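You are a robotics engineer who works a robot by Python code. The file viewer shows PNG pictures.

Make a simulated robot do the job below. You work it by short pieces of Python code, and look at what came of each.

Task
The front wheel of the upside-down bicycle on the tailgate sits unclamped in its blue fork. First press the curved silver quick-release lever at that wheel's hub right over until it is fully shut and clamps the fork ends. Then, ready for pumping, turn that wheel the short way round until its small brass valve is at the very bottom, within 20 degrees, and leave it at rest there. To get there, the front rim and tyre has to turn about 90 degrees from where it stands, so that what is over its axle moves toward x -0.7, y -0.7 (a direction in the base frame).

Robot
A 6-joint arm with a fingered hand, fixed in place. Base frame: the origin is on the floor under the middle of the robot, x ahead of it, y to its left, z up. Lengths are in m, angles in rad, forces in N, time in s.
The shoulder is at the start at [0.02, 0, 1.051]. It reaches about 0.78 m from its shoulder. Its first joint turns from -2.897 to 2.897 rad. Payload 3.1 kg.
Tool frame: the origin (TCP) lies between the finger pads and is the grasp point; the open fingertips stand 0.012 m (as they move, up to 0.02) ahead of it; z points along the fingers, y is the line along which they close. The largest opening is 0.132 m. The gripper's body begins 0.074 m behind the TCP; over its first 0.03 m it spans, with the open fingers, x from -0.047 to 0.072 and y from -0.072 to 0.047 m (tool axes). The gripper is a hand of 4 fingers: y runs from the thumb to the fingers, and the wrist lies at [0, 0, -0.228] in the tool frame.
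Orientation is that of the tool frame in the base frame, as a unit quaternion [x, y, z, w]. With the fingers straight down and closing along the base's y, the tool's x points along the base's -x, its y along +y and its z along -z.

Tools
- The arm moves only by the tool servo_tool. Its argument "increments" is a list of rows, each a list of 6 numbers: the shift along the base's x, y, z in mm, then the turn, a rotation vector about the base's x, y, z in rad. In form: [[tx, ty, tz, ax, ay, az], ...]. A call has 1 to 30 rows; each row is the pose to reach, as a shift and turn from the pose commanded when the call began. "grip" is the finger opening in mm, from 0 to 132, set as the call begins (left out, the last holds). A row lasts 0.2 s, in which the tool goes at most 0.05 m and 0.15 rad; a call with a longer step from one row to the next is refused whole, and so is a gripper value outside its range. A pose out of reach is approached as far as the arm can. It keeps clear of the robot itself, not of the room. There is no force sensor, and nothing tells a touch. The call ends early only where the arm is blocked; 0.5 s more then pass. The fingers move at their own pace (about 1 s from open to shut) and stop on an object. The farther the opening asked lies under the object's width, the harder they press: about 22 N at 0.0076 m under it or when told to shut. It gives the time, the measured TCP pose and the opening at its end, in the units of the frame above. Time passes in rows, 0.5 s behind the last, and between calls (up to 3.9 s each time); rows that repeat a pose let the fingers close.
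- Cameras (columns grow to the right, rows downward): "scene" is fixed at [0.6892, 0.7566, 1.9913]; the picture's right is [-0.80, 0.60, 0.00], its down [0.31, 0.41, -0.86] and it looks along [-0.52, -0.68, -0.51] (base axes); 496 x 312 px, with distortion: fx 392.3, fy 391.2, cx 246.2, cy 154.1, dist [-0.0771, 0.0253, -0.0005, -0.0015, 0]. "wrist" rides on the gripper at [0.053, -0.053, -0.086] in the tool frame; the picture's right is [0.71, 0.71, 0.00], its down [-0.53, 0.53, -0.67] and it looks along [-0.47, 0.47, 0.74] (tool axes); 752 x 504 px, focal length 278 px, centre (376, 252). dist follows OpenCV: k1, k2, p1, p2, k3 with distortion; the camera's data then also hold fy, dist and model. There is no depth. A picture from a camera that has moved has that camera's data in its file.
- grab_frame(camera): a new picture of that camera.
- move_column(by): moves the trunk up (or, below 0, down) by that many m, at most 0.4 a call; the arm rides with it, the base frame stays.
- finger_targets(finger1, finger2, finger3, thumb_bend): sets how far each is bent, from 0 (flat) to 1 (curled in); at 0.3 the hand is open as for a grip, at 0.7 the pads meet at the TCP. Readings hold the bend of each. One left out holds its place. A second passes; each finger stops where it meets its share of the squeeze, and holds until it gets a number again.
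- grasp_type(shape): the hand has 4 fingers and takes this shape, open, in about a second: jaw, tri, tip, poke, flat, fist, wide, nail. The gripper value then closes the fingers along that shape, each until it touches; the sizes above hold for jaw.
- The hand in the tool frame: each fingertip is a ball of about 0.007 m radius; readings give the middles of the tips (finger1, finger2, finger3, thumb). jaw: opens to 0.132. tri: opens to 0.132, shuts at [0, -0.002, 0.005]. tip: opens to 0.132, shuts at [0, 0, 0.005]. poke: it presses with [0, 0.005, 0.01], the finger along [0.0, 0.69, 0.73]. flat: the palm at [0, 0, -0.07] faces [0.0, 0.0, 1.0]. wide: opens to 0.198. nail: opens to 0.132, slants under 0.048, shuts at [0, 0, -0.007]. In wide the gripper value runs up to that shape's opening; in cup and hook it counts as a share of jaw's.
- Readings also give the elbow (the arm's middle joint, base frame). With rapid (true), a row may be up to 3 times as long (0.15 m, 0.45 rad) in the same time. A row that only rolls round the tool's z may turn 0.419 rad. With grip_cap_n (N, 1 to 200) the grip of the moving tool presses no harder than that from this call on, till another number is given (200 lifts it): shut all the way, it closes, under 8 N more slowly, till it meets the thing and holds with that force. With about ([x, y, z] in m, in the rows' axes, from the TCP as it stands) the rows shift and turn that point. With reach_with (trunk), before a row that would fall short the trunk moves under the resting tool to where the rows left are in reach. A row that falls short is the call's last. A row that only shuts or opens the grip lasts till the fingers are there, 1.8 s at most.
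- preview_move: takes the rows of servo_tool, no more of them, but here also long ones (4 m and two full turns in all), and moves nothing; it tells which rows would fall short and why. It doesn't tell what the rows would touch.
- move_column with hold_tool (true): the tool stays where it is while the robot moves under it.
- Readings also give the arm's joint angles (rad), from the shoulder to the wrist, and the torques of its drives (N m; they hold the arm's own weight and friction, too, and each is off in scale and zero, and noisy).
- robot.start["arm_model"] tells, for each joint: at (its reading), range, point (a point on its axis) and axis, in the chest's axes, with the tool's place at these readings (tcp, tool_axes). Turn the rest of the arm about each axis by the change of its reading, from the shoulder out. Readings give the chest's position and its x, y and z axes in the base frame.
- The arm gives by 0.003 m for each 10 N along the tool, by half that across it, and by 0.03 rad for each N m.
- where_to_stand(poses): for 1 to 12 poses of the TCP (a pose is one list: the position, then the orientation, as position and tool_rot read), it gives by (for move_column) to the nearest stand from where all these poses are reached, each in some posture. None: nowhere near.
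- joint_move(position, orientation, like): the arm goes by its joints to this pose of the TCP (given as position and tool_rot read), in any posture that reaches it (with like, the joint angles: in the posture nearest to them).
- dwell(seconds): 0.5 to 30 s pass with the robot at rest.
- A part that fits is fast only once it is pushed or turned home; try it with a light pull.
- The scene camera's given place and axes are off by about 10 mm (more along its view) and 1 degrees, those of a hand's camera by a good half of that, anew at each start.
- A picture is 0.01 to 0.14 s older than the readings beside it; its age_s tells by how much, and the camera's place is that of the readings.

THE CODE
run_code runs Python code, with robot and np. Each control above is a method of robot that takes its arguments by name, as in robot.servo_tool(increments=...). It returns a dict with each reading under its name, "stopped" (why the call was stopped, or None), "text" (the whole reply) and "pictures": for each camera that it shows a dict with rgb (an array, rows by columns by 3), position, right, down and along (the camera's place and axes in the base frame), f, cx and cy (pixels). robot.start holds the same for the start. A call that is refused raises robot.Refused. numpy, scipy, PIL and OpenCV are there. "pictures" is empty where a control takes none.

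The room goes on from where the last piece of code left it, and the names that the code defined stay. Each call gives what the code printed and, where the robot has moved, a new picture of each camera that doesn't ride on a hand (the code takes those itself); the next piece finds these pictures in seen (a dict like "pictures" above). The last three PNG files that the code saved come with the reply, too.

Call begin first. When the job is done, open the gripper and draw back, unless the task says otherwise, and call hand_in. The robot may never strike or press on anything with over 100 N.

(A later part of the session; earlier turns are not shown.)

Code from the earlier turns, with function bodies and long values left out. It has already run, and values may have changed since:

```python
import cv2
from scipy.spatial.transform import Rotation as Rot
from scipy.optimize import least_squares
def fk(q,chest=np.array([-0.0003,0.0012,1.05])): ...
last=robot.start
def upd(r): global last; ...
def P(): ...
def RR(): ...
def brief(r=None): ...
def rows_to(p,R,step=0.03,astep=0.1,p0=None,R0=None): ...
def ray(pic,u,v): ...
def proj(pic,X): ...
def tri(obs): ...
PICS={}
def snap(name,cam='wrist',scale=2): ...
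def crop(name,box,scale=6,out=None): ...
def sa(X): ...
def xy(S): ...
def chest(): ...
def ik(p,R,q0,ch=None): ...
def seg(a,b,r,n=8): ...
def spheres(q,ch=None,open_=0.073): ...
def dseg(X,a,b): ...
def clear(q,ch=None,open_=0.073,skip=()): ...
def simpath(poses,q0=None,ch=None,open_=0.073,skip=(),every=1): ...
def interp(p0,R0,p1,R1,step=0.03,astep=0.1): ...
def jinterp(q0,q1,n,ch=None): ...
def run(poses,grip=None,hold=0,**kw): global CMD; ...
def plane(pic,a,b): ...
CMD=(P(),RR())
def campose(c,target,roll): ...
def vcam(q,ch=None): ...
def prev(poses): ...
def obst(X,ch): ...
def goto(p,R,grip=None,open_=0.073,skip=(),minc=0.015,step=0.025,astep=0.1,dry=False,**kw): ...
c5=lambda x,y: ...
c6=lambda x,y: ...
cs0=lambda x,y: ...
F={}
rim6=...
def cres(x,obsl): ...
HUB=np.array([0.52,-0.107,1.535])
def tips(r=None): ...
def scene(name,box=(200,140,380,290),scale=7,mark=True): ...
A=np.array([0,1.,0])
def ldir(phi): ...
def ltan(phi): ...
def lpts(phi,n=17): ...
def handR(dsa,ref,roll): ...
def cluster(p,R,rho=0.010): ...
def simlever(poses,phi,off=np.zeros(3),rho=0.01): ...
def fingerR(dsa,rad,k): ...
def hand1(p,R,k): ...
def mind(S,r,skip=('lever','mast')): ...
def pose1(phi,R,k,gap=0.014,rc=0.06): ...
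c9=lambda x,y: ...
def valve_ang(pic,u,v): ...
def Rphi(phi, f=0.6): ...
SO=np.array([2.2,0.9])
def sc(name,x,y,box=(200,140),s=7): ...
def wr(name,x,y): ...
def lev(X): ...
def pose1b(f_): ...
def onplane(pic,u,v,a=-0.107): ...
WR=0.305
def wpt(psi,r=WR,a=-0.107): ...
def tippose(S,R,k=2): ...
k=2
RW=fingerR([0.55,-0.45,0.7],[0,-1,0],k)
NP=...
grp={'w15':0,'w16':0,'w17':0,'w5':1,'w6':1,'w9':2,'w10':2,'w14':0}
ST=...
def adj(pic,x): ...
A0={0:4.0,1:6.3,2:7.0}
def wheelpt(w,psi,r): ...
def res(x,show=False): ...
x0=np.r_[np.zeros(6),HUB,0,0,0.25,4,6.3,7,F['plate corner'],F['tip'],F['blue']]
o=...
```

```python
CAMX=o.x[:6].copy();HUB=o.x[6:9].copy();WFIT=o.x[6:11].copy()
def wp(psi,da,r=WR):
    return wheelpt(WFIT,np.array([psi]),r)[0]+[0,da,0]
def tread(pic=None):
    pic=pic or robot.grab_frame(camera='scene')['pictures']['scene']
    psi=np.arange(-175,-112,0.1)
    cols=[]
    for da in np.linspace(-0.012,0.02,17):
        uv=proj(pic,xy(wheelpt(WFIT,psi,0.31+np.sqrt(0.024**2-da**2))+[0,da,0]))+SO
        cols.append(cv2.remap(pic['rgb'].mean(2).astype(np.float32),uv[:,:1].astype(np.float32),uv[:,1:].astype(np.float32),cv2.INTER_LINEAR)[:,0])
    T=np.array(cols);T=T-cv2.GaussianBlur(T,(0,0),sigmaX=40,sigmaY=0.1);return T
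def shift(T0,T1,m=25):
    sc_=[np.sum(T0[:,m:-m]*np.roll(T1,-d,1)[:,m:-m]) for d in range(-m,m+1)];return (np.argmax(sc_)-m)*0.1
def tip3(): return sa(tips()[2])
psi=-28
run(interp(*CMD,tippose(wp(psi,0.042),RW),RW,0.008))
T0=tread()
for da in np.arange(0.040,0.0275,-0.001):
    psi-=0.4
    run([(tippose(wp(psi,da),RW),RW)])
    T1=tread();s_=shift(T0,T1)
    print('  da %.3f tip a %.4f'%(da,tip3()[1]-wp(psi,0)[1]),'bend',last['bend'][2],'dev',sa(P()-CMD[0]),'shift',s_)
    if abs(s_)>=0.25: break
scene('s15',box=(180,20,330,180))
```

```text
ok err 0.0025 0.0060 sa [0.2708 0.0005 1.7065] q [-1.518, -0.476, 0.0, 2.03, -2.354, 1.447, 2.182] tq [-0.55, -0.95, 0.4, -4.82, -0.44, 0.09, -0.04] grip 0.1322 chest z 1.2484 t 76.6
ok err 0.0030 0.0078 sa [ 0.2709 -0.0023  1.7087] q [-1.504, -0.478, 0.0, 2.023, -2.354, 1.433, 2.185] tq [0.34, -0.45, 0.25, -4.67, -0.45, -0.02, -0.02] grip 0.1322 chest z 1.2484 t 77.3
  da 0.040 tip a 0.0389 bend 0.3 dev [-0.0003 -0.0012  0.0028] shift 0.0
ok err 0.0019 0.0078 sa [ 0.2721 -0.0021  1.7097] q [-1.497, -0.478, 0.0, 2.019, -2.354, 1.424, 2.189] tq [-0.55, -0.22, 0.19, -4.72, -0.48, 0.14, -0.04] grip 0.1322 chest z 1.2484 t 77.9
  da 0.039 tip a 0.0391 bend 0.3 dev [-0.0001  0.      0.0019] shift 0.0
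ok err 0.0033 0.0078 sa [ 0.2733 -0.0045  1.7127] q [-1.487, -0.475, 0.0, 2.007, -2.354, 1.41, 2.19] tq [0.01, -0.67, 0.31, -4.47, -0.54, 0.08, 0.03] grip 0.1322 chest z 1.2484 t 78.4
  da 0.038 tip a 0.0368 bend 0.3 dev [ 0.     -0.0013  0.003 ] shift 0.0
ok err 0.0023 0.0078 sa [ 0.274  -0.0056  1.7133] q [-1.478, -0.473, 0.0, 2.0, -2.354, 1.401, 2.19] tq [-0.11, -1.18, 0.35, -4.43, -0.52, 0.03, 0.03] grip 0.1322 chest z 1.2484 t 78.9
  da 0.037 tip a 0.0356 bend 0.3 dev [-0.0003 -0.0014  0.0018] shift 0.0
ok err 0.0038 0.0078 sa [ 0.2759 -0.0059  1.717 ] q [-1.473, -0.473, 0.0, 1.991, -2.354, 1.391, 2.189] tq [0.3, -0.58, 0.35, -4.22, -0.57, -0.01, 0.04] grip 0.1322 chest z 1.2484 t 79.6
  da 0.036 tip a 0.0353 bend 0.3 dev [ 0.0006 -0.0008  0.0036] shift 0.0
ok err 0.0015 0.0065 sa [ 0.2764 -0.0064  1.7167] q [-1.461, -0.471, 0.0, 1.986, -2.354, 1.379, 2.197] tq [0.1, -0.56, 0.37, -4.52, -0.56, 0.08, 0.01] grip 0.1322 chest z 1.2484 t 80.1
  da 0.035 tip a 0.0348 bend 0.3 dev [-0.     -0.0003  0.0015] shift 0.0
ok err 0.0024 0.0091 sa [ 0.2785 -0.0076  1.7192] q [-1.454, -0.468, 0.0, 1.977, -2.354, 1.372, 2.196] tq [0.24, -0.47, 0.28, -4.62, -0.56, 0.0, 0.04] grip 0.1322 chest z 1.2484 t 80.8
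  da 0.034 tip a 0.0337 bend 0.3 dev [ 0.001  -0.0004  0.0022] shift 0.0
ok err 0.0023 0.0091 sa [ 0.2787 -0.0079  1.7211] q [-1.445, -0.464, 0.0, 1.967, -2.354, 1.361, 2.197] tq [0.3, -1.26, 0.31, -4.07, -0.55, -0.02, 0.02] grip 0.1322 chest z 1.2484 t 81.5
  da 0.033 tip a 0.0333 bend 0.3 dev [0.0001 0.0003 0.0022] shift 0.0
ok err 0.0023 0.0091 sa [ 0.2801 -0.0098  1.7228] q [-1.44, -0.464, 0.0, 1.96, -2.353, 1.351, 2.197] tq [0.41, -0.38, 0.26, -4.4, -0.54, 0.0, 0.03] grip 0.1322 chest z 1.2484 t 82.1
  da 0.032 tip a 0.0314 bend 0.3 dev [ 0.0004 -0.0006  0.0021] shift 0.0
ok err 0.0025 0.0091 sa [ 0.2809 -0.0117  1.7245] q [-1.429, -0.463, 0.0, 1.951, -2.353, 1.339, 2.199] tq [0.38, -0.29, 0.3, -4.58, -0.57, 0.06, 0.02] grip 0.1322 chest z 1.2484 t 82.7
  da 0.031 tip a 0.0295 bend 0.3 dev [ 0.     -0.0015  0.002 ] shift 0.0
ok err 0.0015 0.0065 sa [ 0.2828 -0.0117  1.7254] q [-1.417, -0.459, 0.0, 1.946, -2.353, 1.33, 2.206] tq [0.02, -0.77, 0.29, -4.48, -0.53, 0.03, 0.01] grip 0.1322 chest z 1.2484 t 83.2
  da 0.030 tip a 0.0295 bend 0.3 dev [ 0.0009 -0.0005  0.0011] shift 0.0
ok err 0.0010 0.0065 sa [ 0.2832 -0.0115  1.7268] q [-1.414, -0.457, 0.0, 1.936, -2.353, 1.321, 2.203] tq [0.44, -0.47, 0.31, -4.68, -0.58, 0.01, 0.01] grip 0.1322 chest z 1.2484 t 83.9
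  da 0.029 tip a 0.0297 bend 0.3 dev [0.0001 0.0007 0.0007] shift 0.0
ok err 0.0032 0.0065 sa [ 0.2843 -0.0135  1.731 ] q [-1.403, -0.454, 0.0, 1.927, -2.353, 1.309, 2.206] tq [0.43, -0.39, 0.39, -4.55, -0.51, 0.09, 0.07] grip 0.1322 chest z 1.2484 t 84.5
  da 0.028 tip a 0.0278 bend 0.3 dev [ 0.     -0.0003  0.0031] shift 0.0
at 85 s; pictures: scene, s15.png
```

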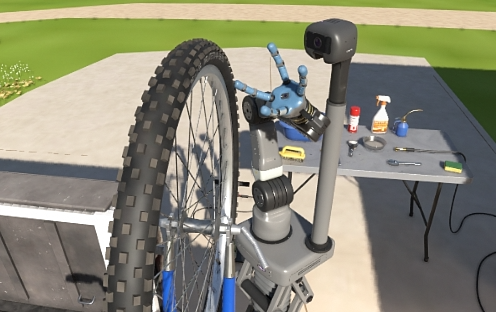

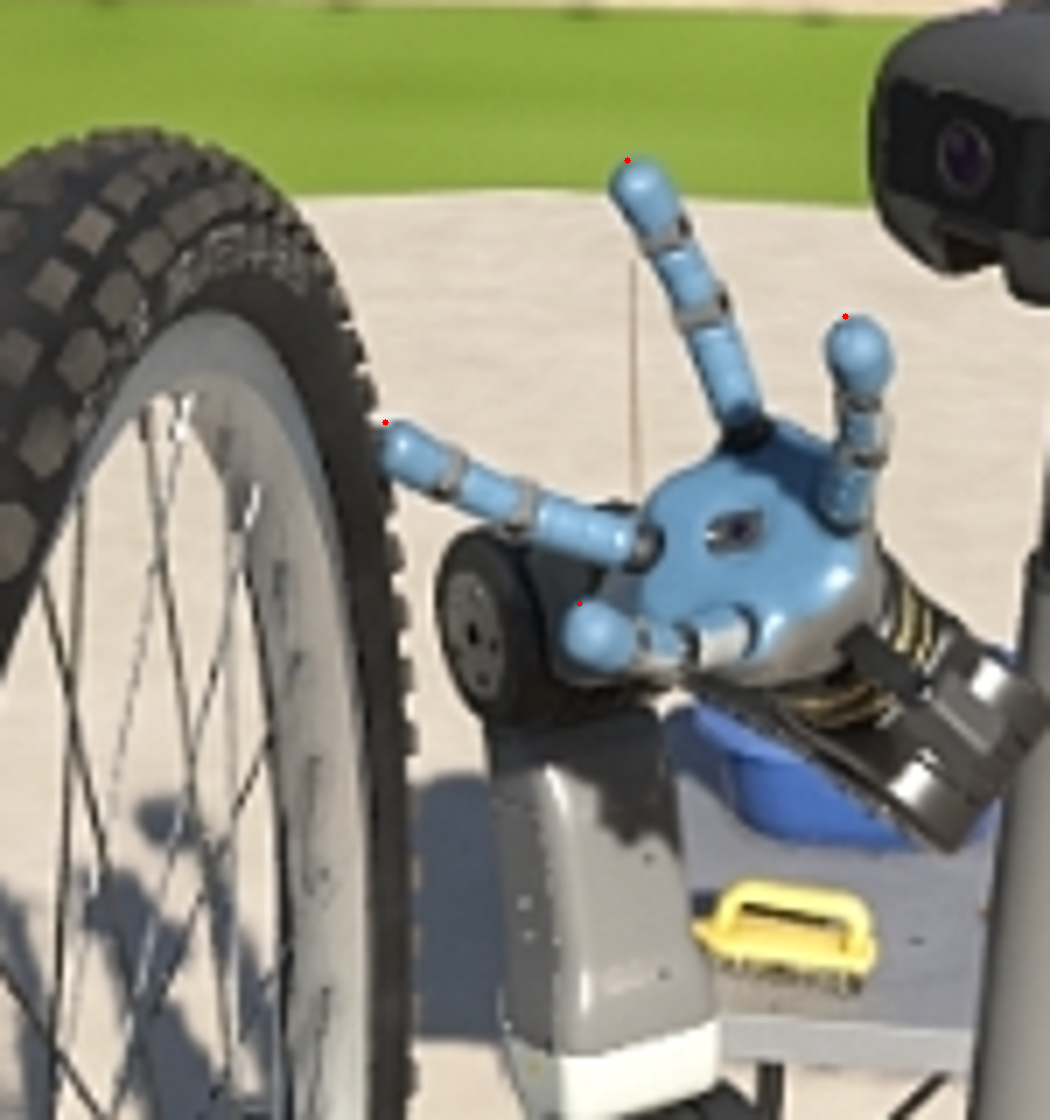

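```python
snap('w18')
def W(name,x,y): return (adj(PICS[name],CAMX),x/2-0.25,y/2-0.25)
def raywheel(obs):
    o,d=ray(*obs);Rw=Rot.from_rotvec([WFIT[3],0,WFIT[4]]).inv();return Rw.apply(sa(o)-HUB),Rw.apply(sa(d))
def at_a(obs,a):
    o,d=raywheel(obs);X=o+d*(a-o[1])/d[1];return round(float(np.hypot(X[0],X[2])),4),round(float(np.degrees(np.arctan2(-X[2],-X[0]))),1)
def tube(obs,rc):
    o,d=raywheel(obs);X=o+np.outer(np.linspace(0.03,0.8,4000),d);return round(float(np.hypot(np.hypot(X[:,0],X[:,2])-rc,X[:,1]).min()),4)
print('rim side',[at_a(W('w17',x,y),0.012) for x,y in [(568,233),(599,233),(560,380),(545,450)]],[at_a(W('w15',x,y),0.012) for x,y in [(105,600),(62,600),(600,104),(600,83)]])
for rc in (0.295,0.3,0.305,0.31):
    print(rc,[tube(W(n,x,y),rc) for n,x,y in [('w17',652,262),('w17',662,280),('w17',100,975),('w16',518,520),('w16',533,530),('w15',600,38),('w15',600,27),('w15',22,940)]])
```

```text
rim side [(0.266, -63.7), (0.2809, -65.2), (0.2755, -48.4), (0.2814, -41.8)] [(0.2667, 51.1), (0.2807, 51.4), (0.2674, 131.0), (0.2808, 131.7)]
0.295 [0.0186, 0.0238, 0.011, 0.0179, 0.0235, 0.0193, 0.0242, 0.0233]
0.3 [0.0143, 0.0195, 0.0061, 0.0132, 0.0188, 0.0158, 0.0208, 0.0194]
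0.305 [0.01, 0.0151, 0.0013, 0.0084, 0.014, 0.0124, 0.0174, 0.0156]
0.31 [0.0057, 0.0108, 0.0036, 0.0036, 0.0093, 0.0089, 0.014, 0.0117]
at 85 s; pictures: w18.png
```

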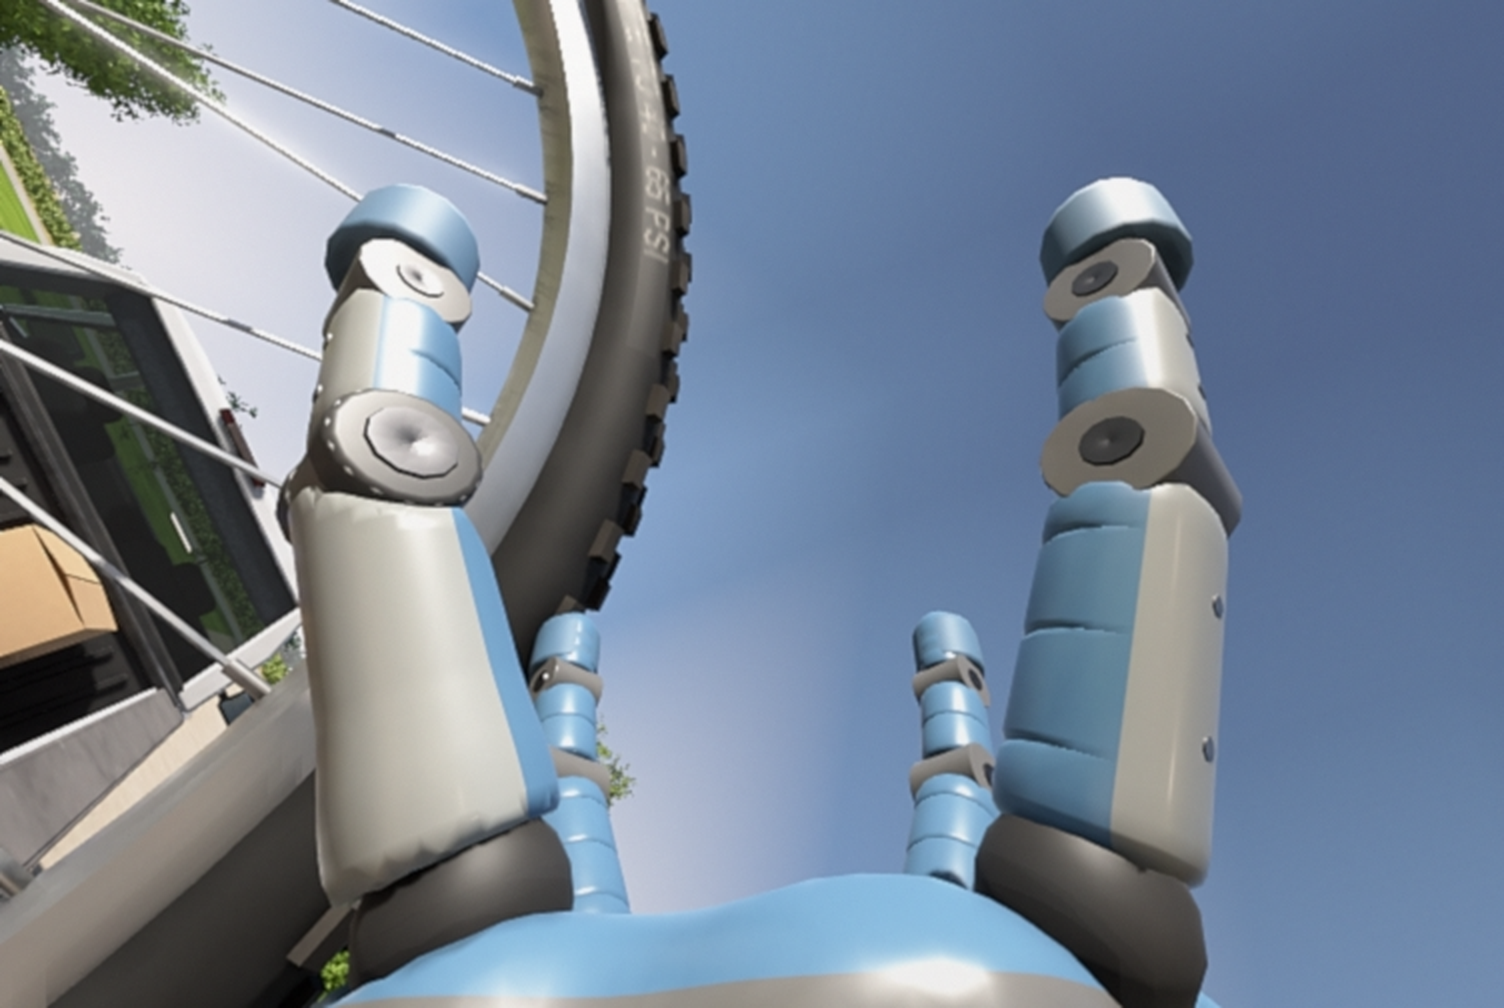

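```python
import io,contextlib
def qrun(*a,**kw):
    b=io.StringIO()
    with contextlib.redirect_stdout(b): ok=run(*a,**kw)
    if not ok: print(b.getvalue())
    return ok
WR=0.292
def wp(psi,da,r=WR): return wheelpt(WFIT,np.array([psi]),r)[0]+[0,da,0]
def tipw():
    X=Rot.from_rotvec([WFIT[3],0,WFIT[4]]).inv().apply(tip3()-HUB);return 'r %.4f da %.4f psi %.1f'%(np.hypot(X[0],X[2]),X[1],np.degrees(np.arctan2(-X[2],-X[0])))
qrun(interp(*CMD,tippose(wp(psi,0.04,0.305),RW),RW,0.008))
psi=-28
qrun(interp(*CMD,tippose(wp(psi,0.038),RW),RW,0.01))
T0=tread()
for da in np.arange(0.035,0.0225,-0.001):
    psi-=0.4
    qrun([(tippose(wp(psi,da),RW),RW)])
    T1=tread();s_=shift(T0,T1)
    print('  da %.3f'%da,tipw(),'bend',last['bend'][2],'dev',sa(P()-CMD[0]),'shift',s_,last['joint torques'])
    if abs(s_)>=0.25: break
scene('s16',box=(180,20,330,180))
```

```text
da 0.035 r 0.2919 da 0.0354 psi -29.0 bend 0.3 dev [0.0006 0.0003 0.0017] shift 0.0 [-0.29, -1.36, 0.3, -4.6, -0.49, 0.09, -0.03]
  da 0.034 r 0.2919 da 0.0340 psi -29.5 bend 0.3 dev [ 0.0006 -0.0001  0.0018] shift 0.0 [0.03, -0.86, 0.13, -4.6, -0.5, 0.06, -0.05]
  da 0.033 r 0.2926 da 0.0331 psi -29.9 bend 0.3 dev [ 0.0001 -0.      0.0023] shift 0.0 [0.41, -0.9, 0.25, -4.71, -0.54, 0.02, 0.05]
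  da 0.032 r 0.2920 da 0.0316 psi -30.2 bend 0.3 dev [ 0.0005 -0.0004  0.0016] shift 0.0 [0.02, -1.37, 0.38, -4.45, -0.5, 0.09, 0.02]
  da 0.031 r 0.2932 da 0.0318 psi -30.8 bend 0.3 dev [-0.0002  0.0007  0.0028] shift 0.0 [0.03, -0.74, 0.3, -4.74, -0.5, 0.04, -0.02]
  da 0.030 r 0.2910 da 0.0295 psi -30.9 bend 0.3 dev [ 0.001  -0.0005  0.0005] shift 0.0 [-0.02, -1.5, 0.26, -4.27, -0.51, 0.04, 0.01]
  da 0.029 r 0.2929 da 0.0293 psi -31.4 bend 0.3 dev [-0.0005  0.0003  0.0019] shift 0.0 [-0.14, -1.46, 0.31, -4.58, -0.44, 0.23, -0.02]
  da 0.028 r 0.2919 da 0.0287 psi -31.9 bend 0.3 dev [0.0008 0.0006 0.0021] shift -0.1 [-0.3, -1.58, 0.35, -4.32, -0.46, 0.12, -0.06]
  da 0.027 r 0.2922 da 0.0288 psi -32.2 bend 0.31 dev [0.0005 0.0003 0.0015] shift -0.5 [-0.08, -1.09, 0.19, -4.75, -0.35, 0.31, -0.06]
at 91 s; pictures: scene, s16.png
```

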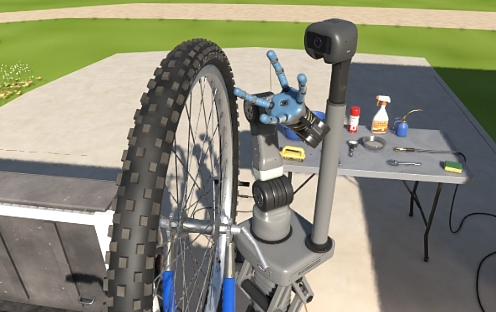

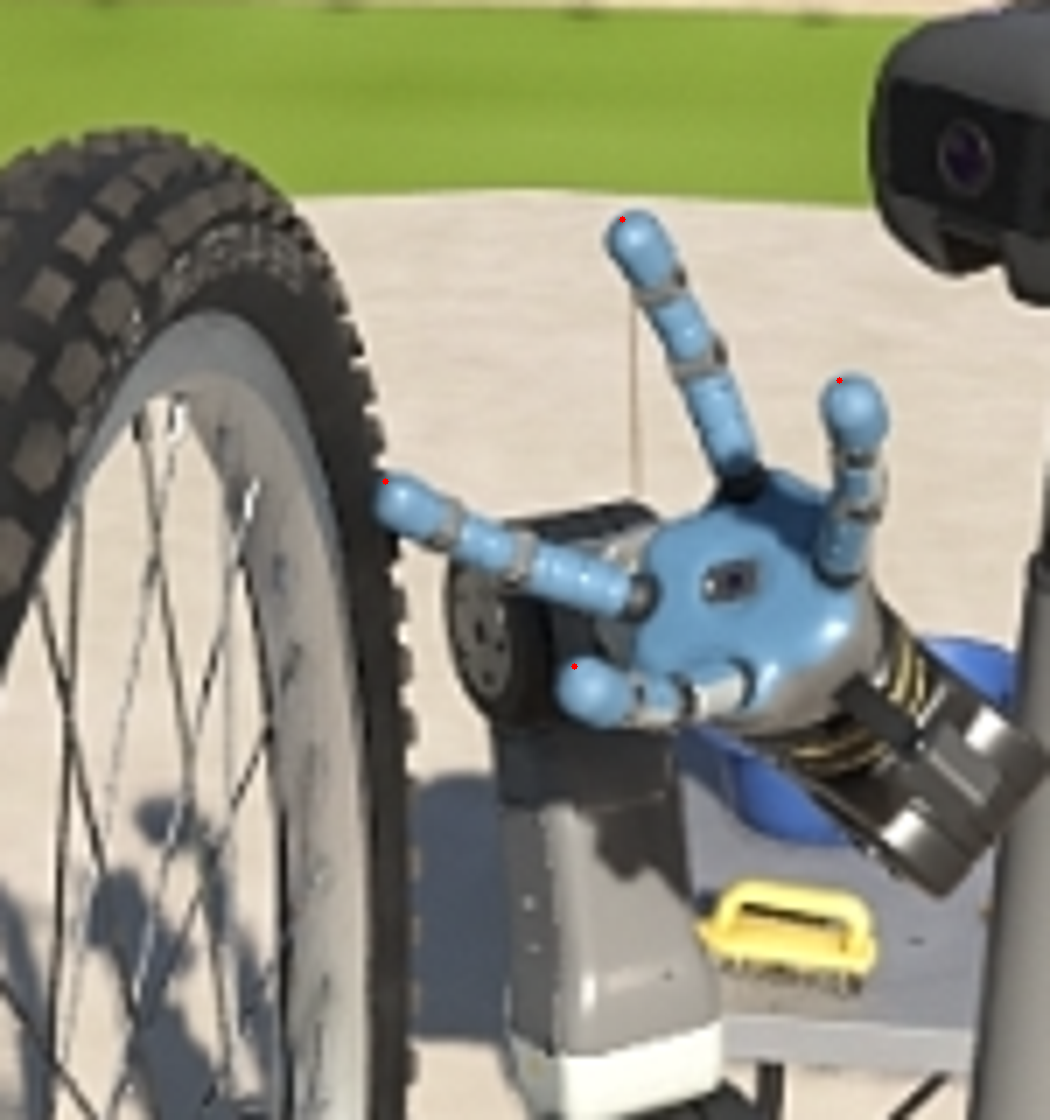

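```python
DA=0.0255
def stroke(p0,p1,n=24,da=DA):
    t=np.linspace(0,1,n+1)[1:];t=(1-np.cos(np.pi*t))/2
    ok=qrun([(tippose(wp(p0+(p1-p0)*x,da),RW),RW) for x in t]);print(tipw(),last['bend'],last['joint torques'],sa(P()-CMD[0]));return ok
qrun([(tippose(wp(psi,DA),RW),RW)]);print(tipw(),last['bend'],last['joint torques'])
stroke(psi,-62);psi=-62
scene('s17',box=(180,60,300,300),scale=5)
```

```text
r 0.2943 da 0.0267 psi -32.0 [0.29, 0.3, 0.3, 0.3] [0.16, -1.72, 0.29, -4.8, -0.4, 0.48, -0.03]
r 0.2923 da 0.0276 psi -62.3 [0.29, 0.3, 0.3, 0.3] [0.87, -5.79, 0.33, -4.86, -0.3, 0.48, -0.1] [0.0013 0.0019 0.0011]
at 97 s; pictures: scene, s17.png
```

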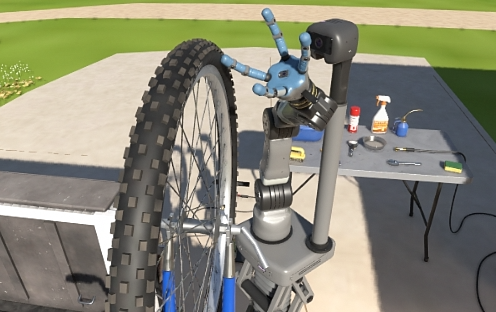

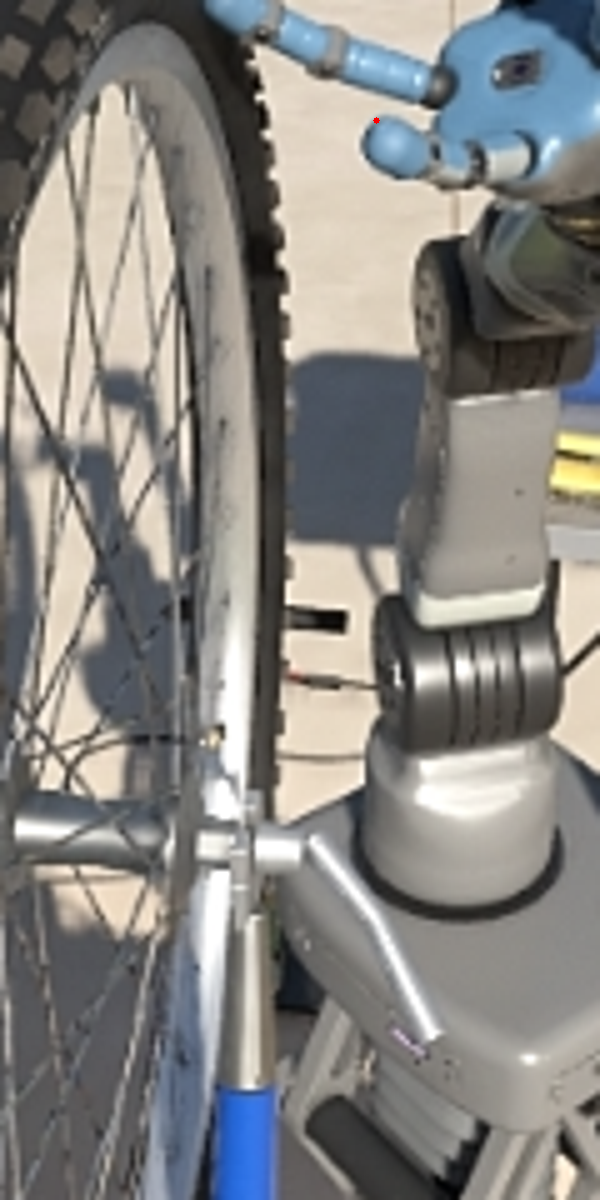

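```python
print(valve_ang(PICS['s17'],180+218/5-0.5,60+733/5-0.5))
def lift(psi,da=0.045): return qrun([(tippose(wp(psi,x),RW),RW) for x in (0.028,0.031,0.036,da)])
def hover(p0,p1,da=0.045): return qrun([(tippose(wp(x,da),RW),RW) for x in np.linspace(p0,p1,11)[1:]])
def touch(psi):
    ok=qrun([(tippose(wp(psi,x),RW),RW) for x in (0.038,0.033,0.030,0.028,0.0265,DA)]);print(tipw(),last['joint torques']);return ok
lift(-62) and hover(-62,-30) and touch(-30) and stroke(-30,-61) and lift(-61)
upd(robot.dwell(seconds=1.5))
scene('s18',box=(180,60,300,300),scale=5)
```

```text
(np.float64(30.8), array([ 0.307, -0.112,  1.41 ]))
r 0.2917 da 0.0265 psi -30.6 [0.19, -1.38, 0.26, -4.27, -0.49, 0.09, 0.0]
r 0.2936 da 0.0285 psi -61.2 [0.29, 0.3, 0.3, 0.3] [0.81, -5.67, 0.19, -5.04, -0.27, 0.46, -0.09] [0.0006 0.0031 0.0022]
at 110 s; pictures: scene, s18.png
```

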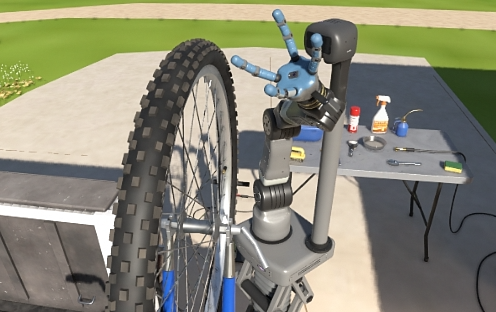

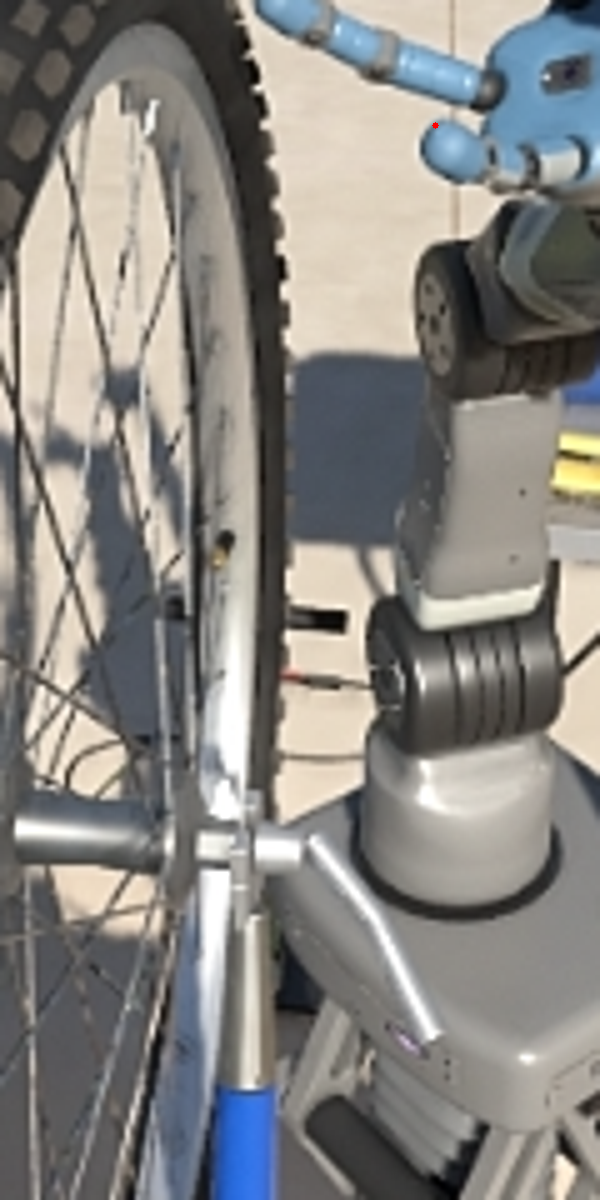

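```python
print(valve_ang(PICS['s18'],180+227/5-0.5,60+537/5-0.5))
DA=0.0245
hover(-61,-48) and touch(-48) and stroke(-48,-58,12,DA) and lift(-58)
upd(robot.dwell(seconds=1.0))
scene('s19',box=(180,60,300,300),scale=5)
# lever geometry with the corrected wrist camera
def S2(name,x,y,box=(200,140),s=7): return (PICS[name],box[0]+x/s-0.5-SO[0],box[1]+y/s-0.5-SO[1])
TI=[]
for obs in ([S2('s7',487,395),W('w10',679,690),W('w9',496,452),W('w6',776,661)],[S2('s8',568,484),W('w11',650,703)],[S2('s9',608,668),W('w12',632,655)],[S2('s13',467,750,(200,160)),W('w15',781,367)]):
    X,e=tri(obs);TI.append(sa(X));print(sa(X),lev(X),e)
X,e=tri([W('w10',474,402),W('w11',385,500),W('w12',345,620),W('w13',358,665),W('w9',332,231),W('w15',745,540)]);print('cam end',sa(X),e)
```

```text
(np.float64(8.8), array([ 0.275, -0.111,  1.5  ]))
r 0.2939 da 0.0254 psi -48.6 [0.81, -3.35, 0.23, -4.55, -0.53, 0.53, -0.01]
r 0.2928 da 0.0271 psi -58.2 [0.29, 0.3, 0.3, 0.3] [1.3, -5.1, 0.29, -4.89, -0.18, 0.68, -0.03] [0.0005 0.0016 0.0011]
[0.474  0.0079 1.5788] r 0.0759 phi 146.5 n -0.0008 [array([-0.1, -0.1]), array([-0.1, -0. ]), array([0.8, 0.1]), array([-0.6, -0.4])]
[0.4888 0.0293 1.5639] r 0.0762 phi 123.8 n -0.0025 [array([-0.3,  0.1]), array([1.2, 0.6])]
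[0.5239 0.0435 1.5373] r 0.0775 phi 88.9 n 0.0004 [array([ 0.2, -0.1]), array([-0.8, -0.5])]
[0.571  0.0147 1.506 ] r 0.0754 phi 40.2 n 0.0075 [array([0.1, 0.3]), array([0. , 0.6])]
cam end [ 0.5219 -0.0354  1.5368] [array([-3.1,  2. ]), array([0.3, 3.9]), array([3.6, 0. ]), array([-2.1, -0.4]), array([0.6, 0.2]), array([ 0.3, -3.2])]
at 119 s; pictures: scene, s19.png
```

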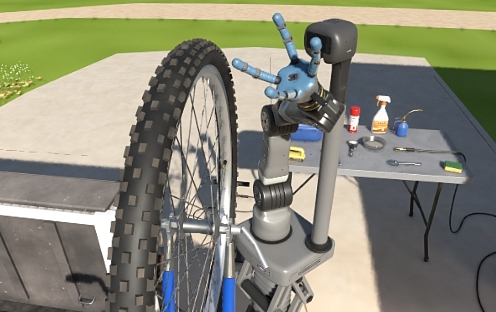

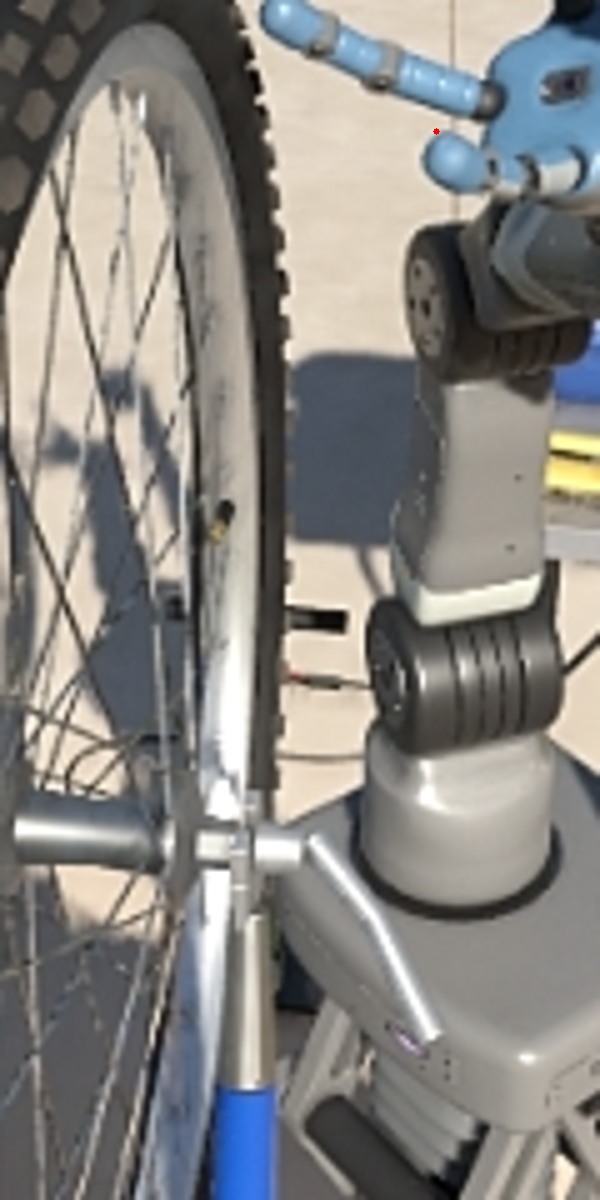

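```python
print(valve_ang(PICS['s19'],180+227/5-0.5,60+507/5-0.5))
PIV=np.array([0.522,-0.034,1.5385]);U=np.array([0.82,0,-0.572]);U/=np.linalg.norm(U);N=np.cross(U,A);LL=0.077
LEV=[PIV,PIV+LL*ldir(40)]
d2=np.array([0.6,-0.8,0.03]);d2/=np.linalg.norm(d2)
R2=handR(d2,ldir(10),np.pi/2)
def ppose(phi,gap=0.0,rc=0.064,R=None):
    R=R2 if R is None else R
    c=PIV+rc*ldir(phi)-0.002*ltan(phi)
    return xy(c)-R.apply([0,0,0.0165+gap])
q=np.array(last['joint angles'])
for f_ in (40,20,0,-10,-20):
    q,e=ik(ppose(f_),R2,np.array([-1.3,0.5,0,0.9,-1.2,1.3,1.5]));print(f_,sa(ppose(f_)),q.round(2),round(e,4),clear(q,None,0.01,('lever',))[:3])
pv=ppose(40,0.055)
goto(xy([0.42,0.09,1.66]),RW) and goto(pv+xy([-0.01,0.02,0.04]),R2) and snap('w19') and goto(pv+xy([0.02,0.0,-0.02]),R2) and snap('w20')
None
```

```text
(np.float64(5.2), array([ 0.273, -0.111,  1.516]))
40 [0.5513 0.0219 1.5107] [-1.28  0.63  0.    0.88 -1.59  1.42  1.64] 0.0 [(0.045, 'upper', 'mast'), (0.047, 'fing', 'fork'), (0.078, 'fore', 'mast')]
20 [0.5609 0.003  1.504 ] [-1.24  0.62  0.    0.92 -1.59  1.38  1.67] 0.0 [(0.032, 'fing', 'fork'), (0.049, 'upper', 'mast'), (0.066, 'fing', 'spokes')]
0 [ 0.5646 -0.0188  1.5014] [-1.19  0.58  0.    0.98 -1.6   1.33  1.71] 0.0 [(0.012, 'fing', 'fork'), (0.044, 'fing', 'spokes'), (0.053, 'upper', 'mast')]
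-10 [ 0.5641 -0.03    1.5017] [-1.17  0.56  0.    1.02 -1.6   1.31  1.72] 0.0 [(0.002, 'fing', 'fork'), (0.033, 'fing', 'spokes'), (0.055, 'upper', 'mast')]
-20 [ 0.562  -0.0408  1.5032] [-1.15  0.53  0.    1.06 -1.61  1.29  1.74] 0.0 [(-0.009, 'fing', 'fork'), (0.022, 'fing', 'spokes'), (0.046, 'wrist', 'fork')]
plan q [-1.42  0.16  0.    1.59 -2.38  1.52  2.39] err 0.000 worst (0.026, 'fing', 'tyre') 8
ok err 0.0015 0.0078 sa [0.42   0.0892 1.6613] q [-1.417, 0.147, 0.0, 1.597, -2.381, 1.515, 2.388] tq [0.39, -6.23, 0.36, -4.78, -0.58, 0.11, 0.04] grip 0.1318 chest z 1.2484 t 121.5
plan q [-1.45  0.7   0.    0.59 -1.61  1.59  1.43] err 0.000 worst (0.073, 'fing', 'lever') 10
ok err 0.0026 0.0067 sa [0.5094 0.0858 1.5514] q [-1.452, 0.709, 0.0, 0.567, -1.606, 1.585, 1.401] tq [-0.01, -10.82, 0.28, -3.72, -0.7, -0.25, 0.03] grip 0.1318 chest z 1.2481 t 124.5
plan q [-1.38  0.67  0.    0.88 -1.6   1.52  1.68] err 0.000 worst (0.061, 'fing', 'lever') 3
ok err 0.0019 0.0067 sa [0.539  0.0645 1.4902] q [-1.379, 0.663, 0.0, 0.881, -1.6, 1.52, 1.674] tq [-0.34, -10.17, 0.27, -4.63, -0.63, -0.04, -0.05] grip 0.1318 chest z 1.2481 t 125.6
at 126 s; pictures: scene, w19.png, w20.png
```

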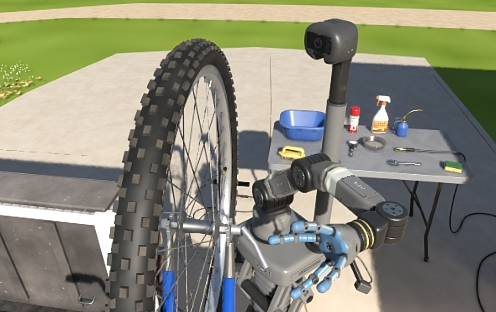

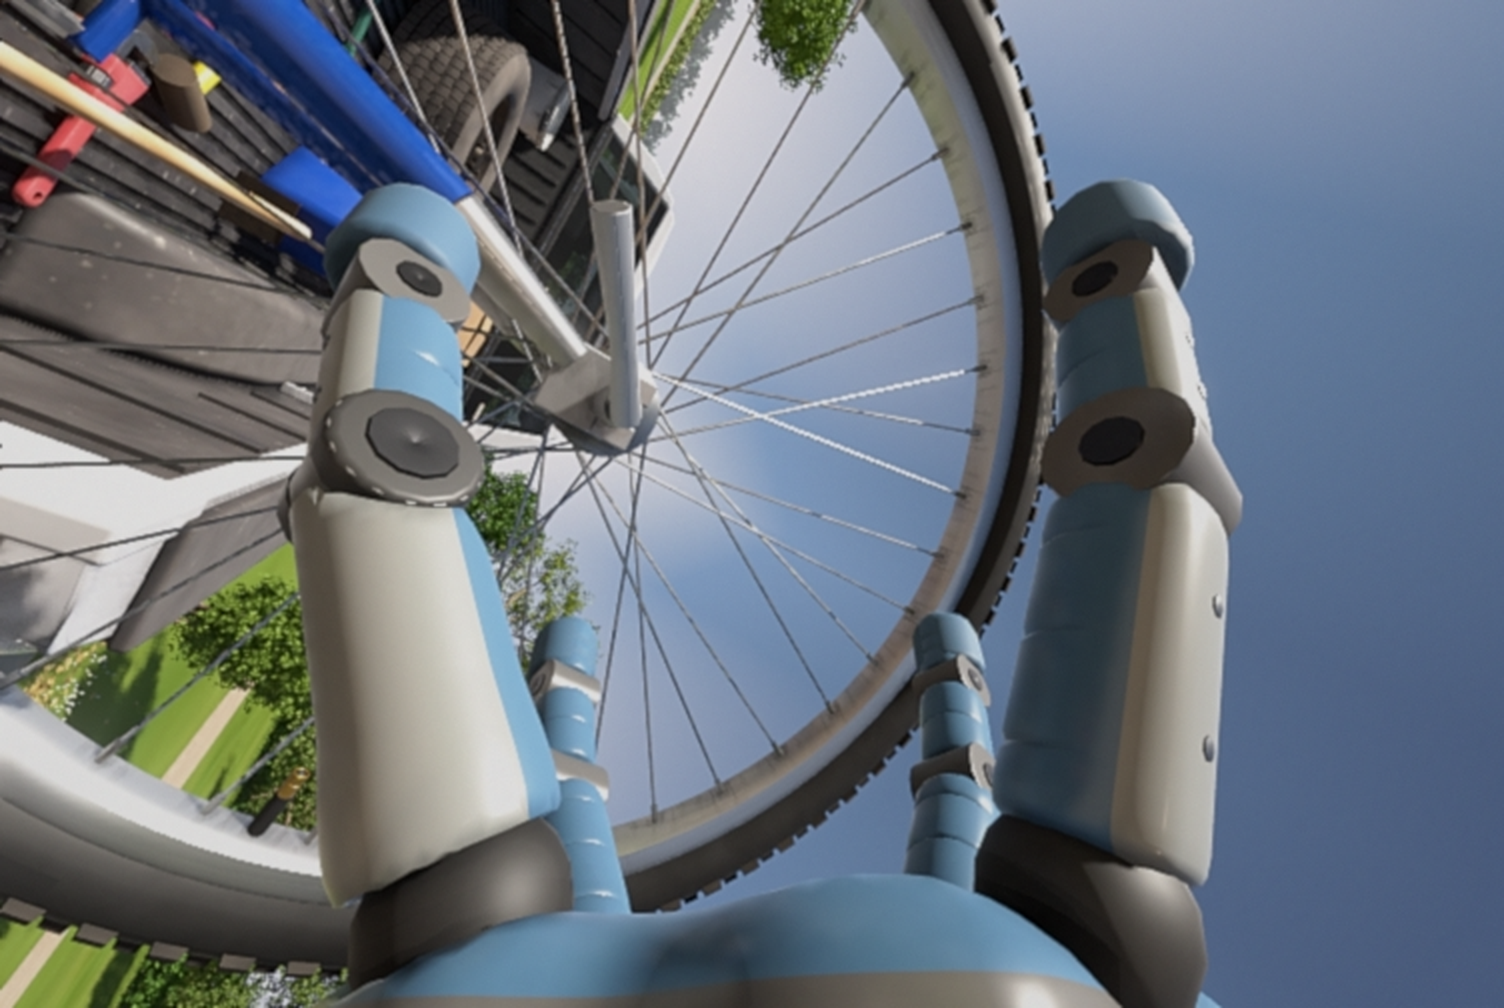

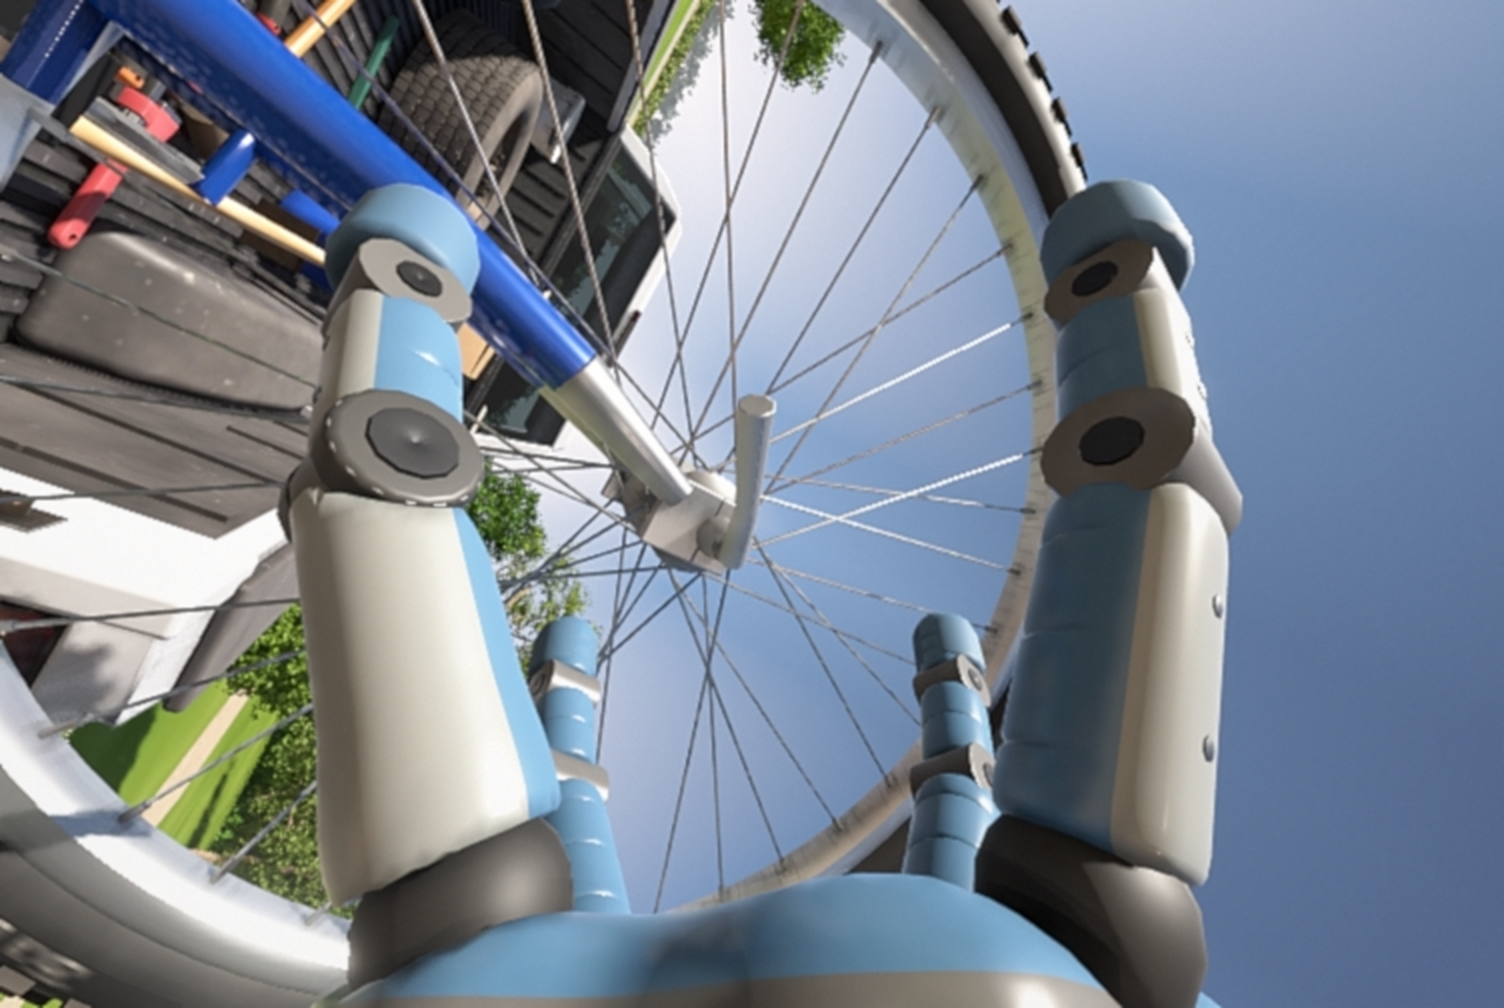

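```python
for nm,obs in {'tip':[W('w19',611,206),W('w20',756,406),W('w15',781,367)],'tip2':[W('w19',611,206),W('w20',756,406)],'base':[W('w19',627,420),W('w20',730,560),W('w15',750,550)],'corner':[W('w19',535,403),W('w20',641,536),W('w15',673,531)]}.items():
    X,e=tri(obs);print(nm,sa(X),lev(X),e)
print(at_a(W('w19',256,830),0))
```

```text
tip [0.5694 0.0128 1.5018] r 0.0759 phi 38.0 n -0.0030 [array([4. , 0.4]), array([4.1, 0. ]), array([-6.3, -0.2])]
tip2 [0.5683 0.012  1.4998] r 0.0757 phi 37.4 n -0.0052 [array([-0.2,  0.1]), array([ 0.1, -0.1])]
base [ 0.5179 -0.0401  1.5431] r 0.0085 phi -134.5 n 0.0014 [array([-0.5,  0.9]), array([ 0.7, -0.6]), array([-0.1, -0.3])]
corner [ 0.5077 -0.0614  1.5106] r 0.0278 phi -81.1 n -0.0311 [array([ 0.1, -0.8]), array([0.4, 0.2]), array([-0.5,  0.5])]
(0.2582, 9.5)
at 126 s; pictures: none, as the robot has not moved
```

```python
U=np.array([0.767,0,-0.641]);U/=np.linalg.norm(U);N=np.cross(U,A);LL=0.076
LEV=[PIV,PIV+LL*ldir(37.5)]
R2=handR(d2,ldir(10),np.pi/2)
r=upd(robot.finger_targets(finger1=0.675,finger2=0.675,finger3=0.675,thumb_bend=0.675))
upd(robot.dwell(seconds=1.0));print(last['fingertips'],last['bend'])
pa_=ppose(37.5,0.012,0.062)
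goto(pa_,R2,open_=0.011,minc=0.0,step=0.01);snap('w21');scene('s20',box=(200,170,340,310))
print(sa(tips()))
```

```text
[[0.0125, 0.0, 0.0055], [-0.0003, 0.0113, 0.0051], [-0.0126, 0.0003, 0.0056], [-0.0003, -0.0125, 0.0052]] [0.67, 0.67, 0.67, 0.67]
plan q [-1.3   0.59  0.    0.95 -1.6   1.45  1.6 ] err 0.000 worst (0.009, 'fing', 'lever') 5
ok err 0.0027 0.0042 sa [0.5431 0.0299 1.5084] q [-1.306, 0.586, 0.0, 0.942, -1.593, 1.445, 1.581] tq [-0.23, -9.76, 0.37, -4.5, -0.78, 0.0, 0.02] grip 0.0017 chest z 1.2481 t 129.3
[[0.5564 0.033  1.5091]
 [0.5453 0.0256 1.5198]
 [0.5374 0.0183 1.5072]
 [0.5467 0.0257 1.496 ]]
at 129 s; pictures: scene, w21.png, s20.png
```

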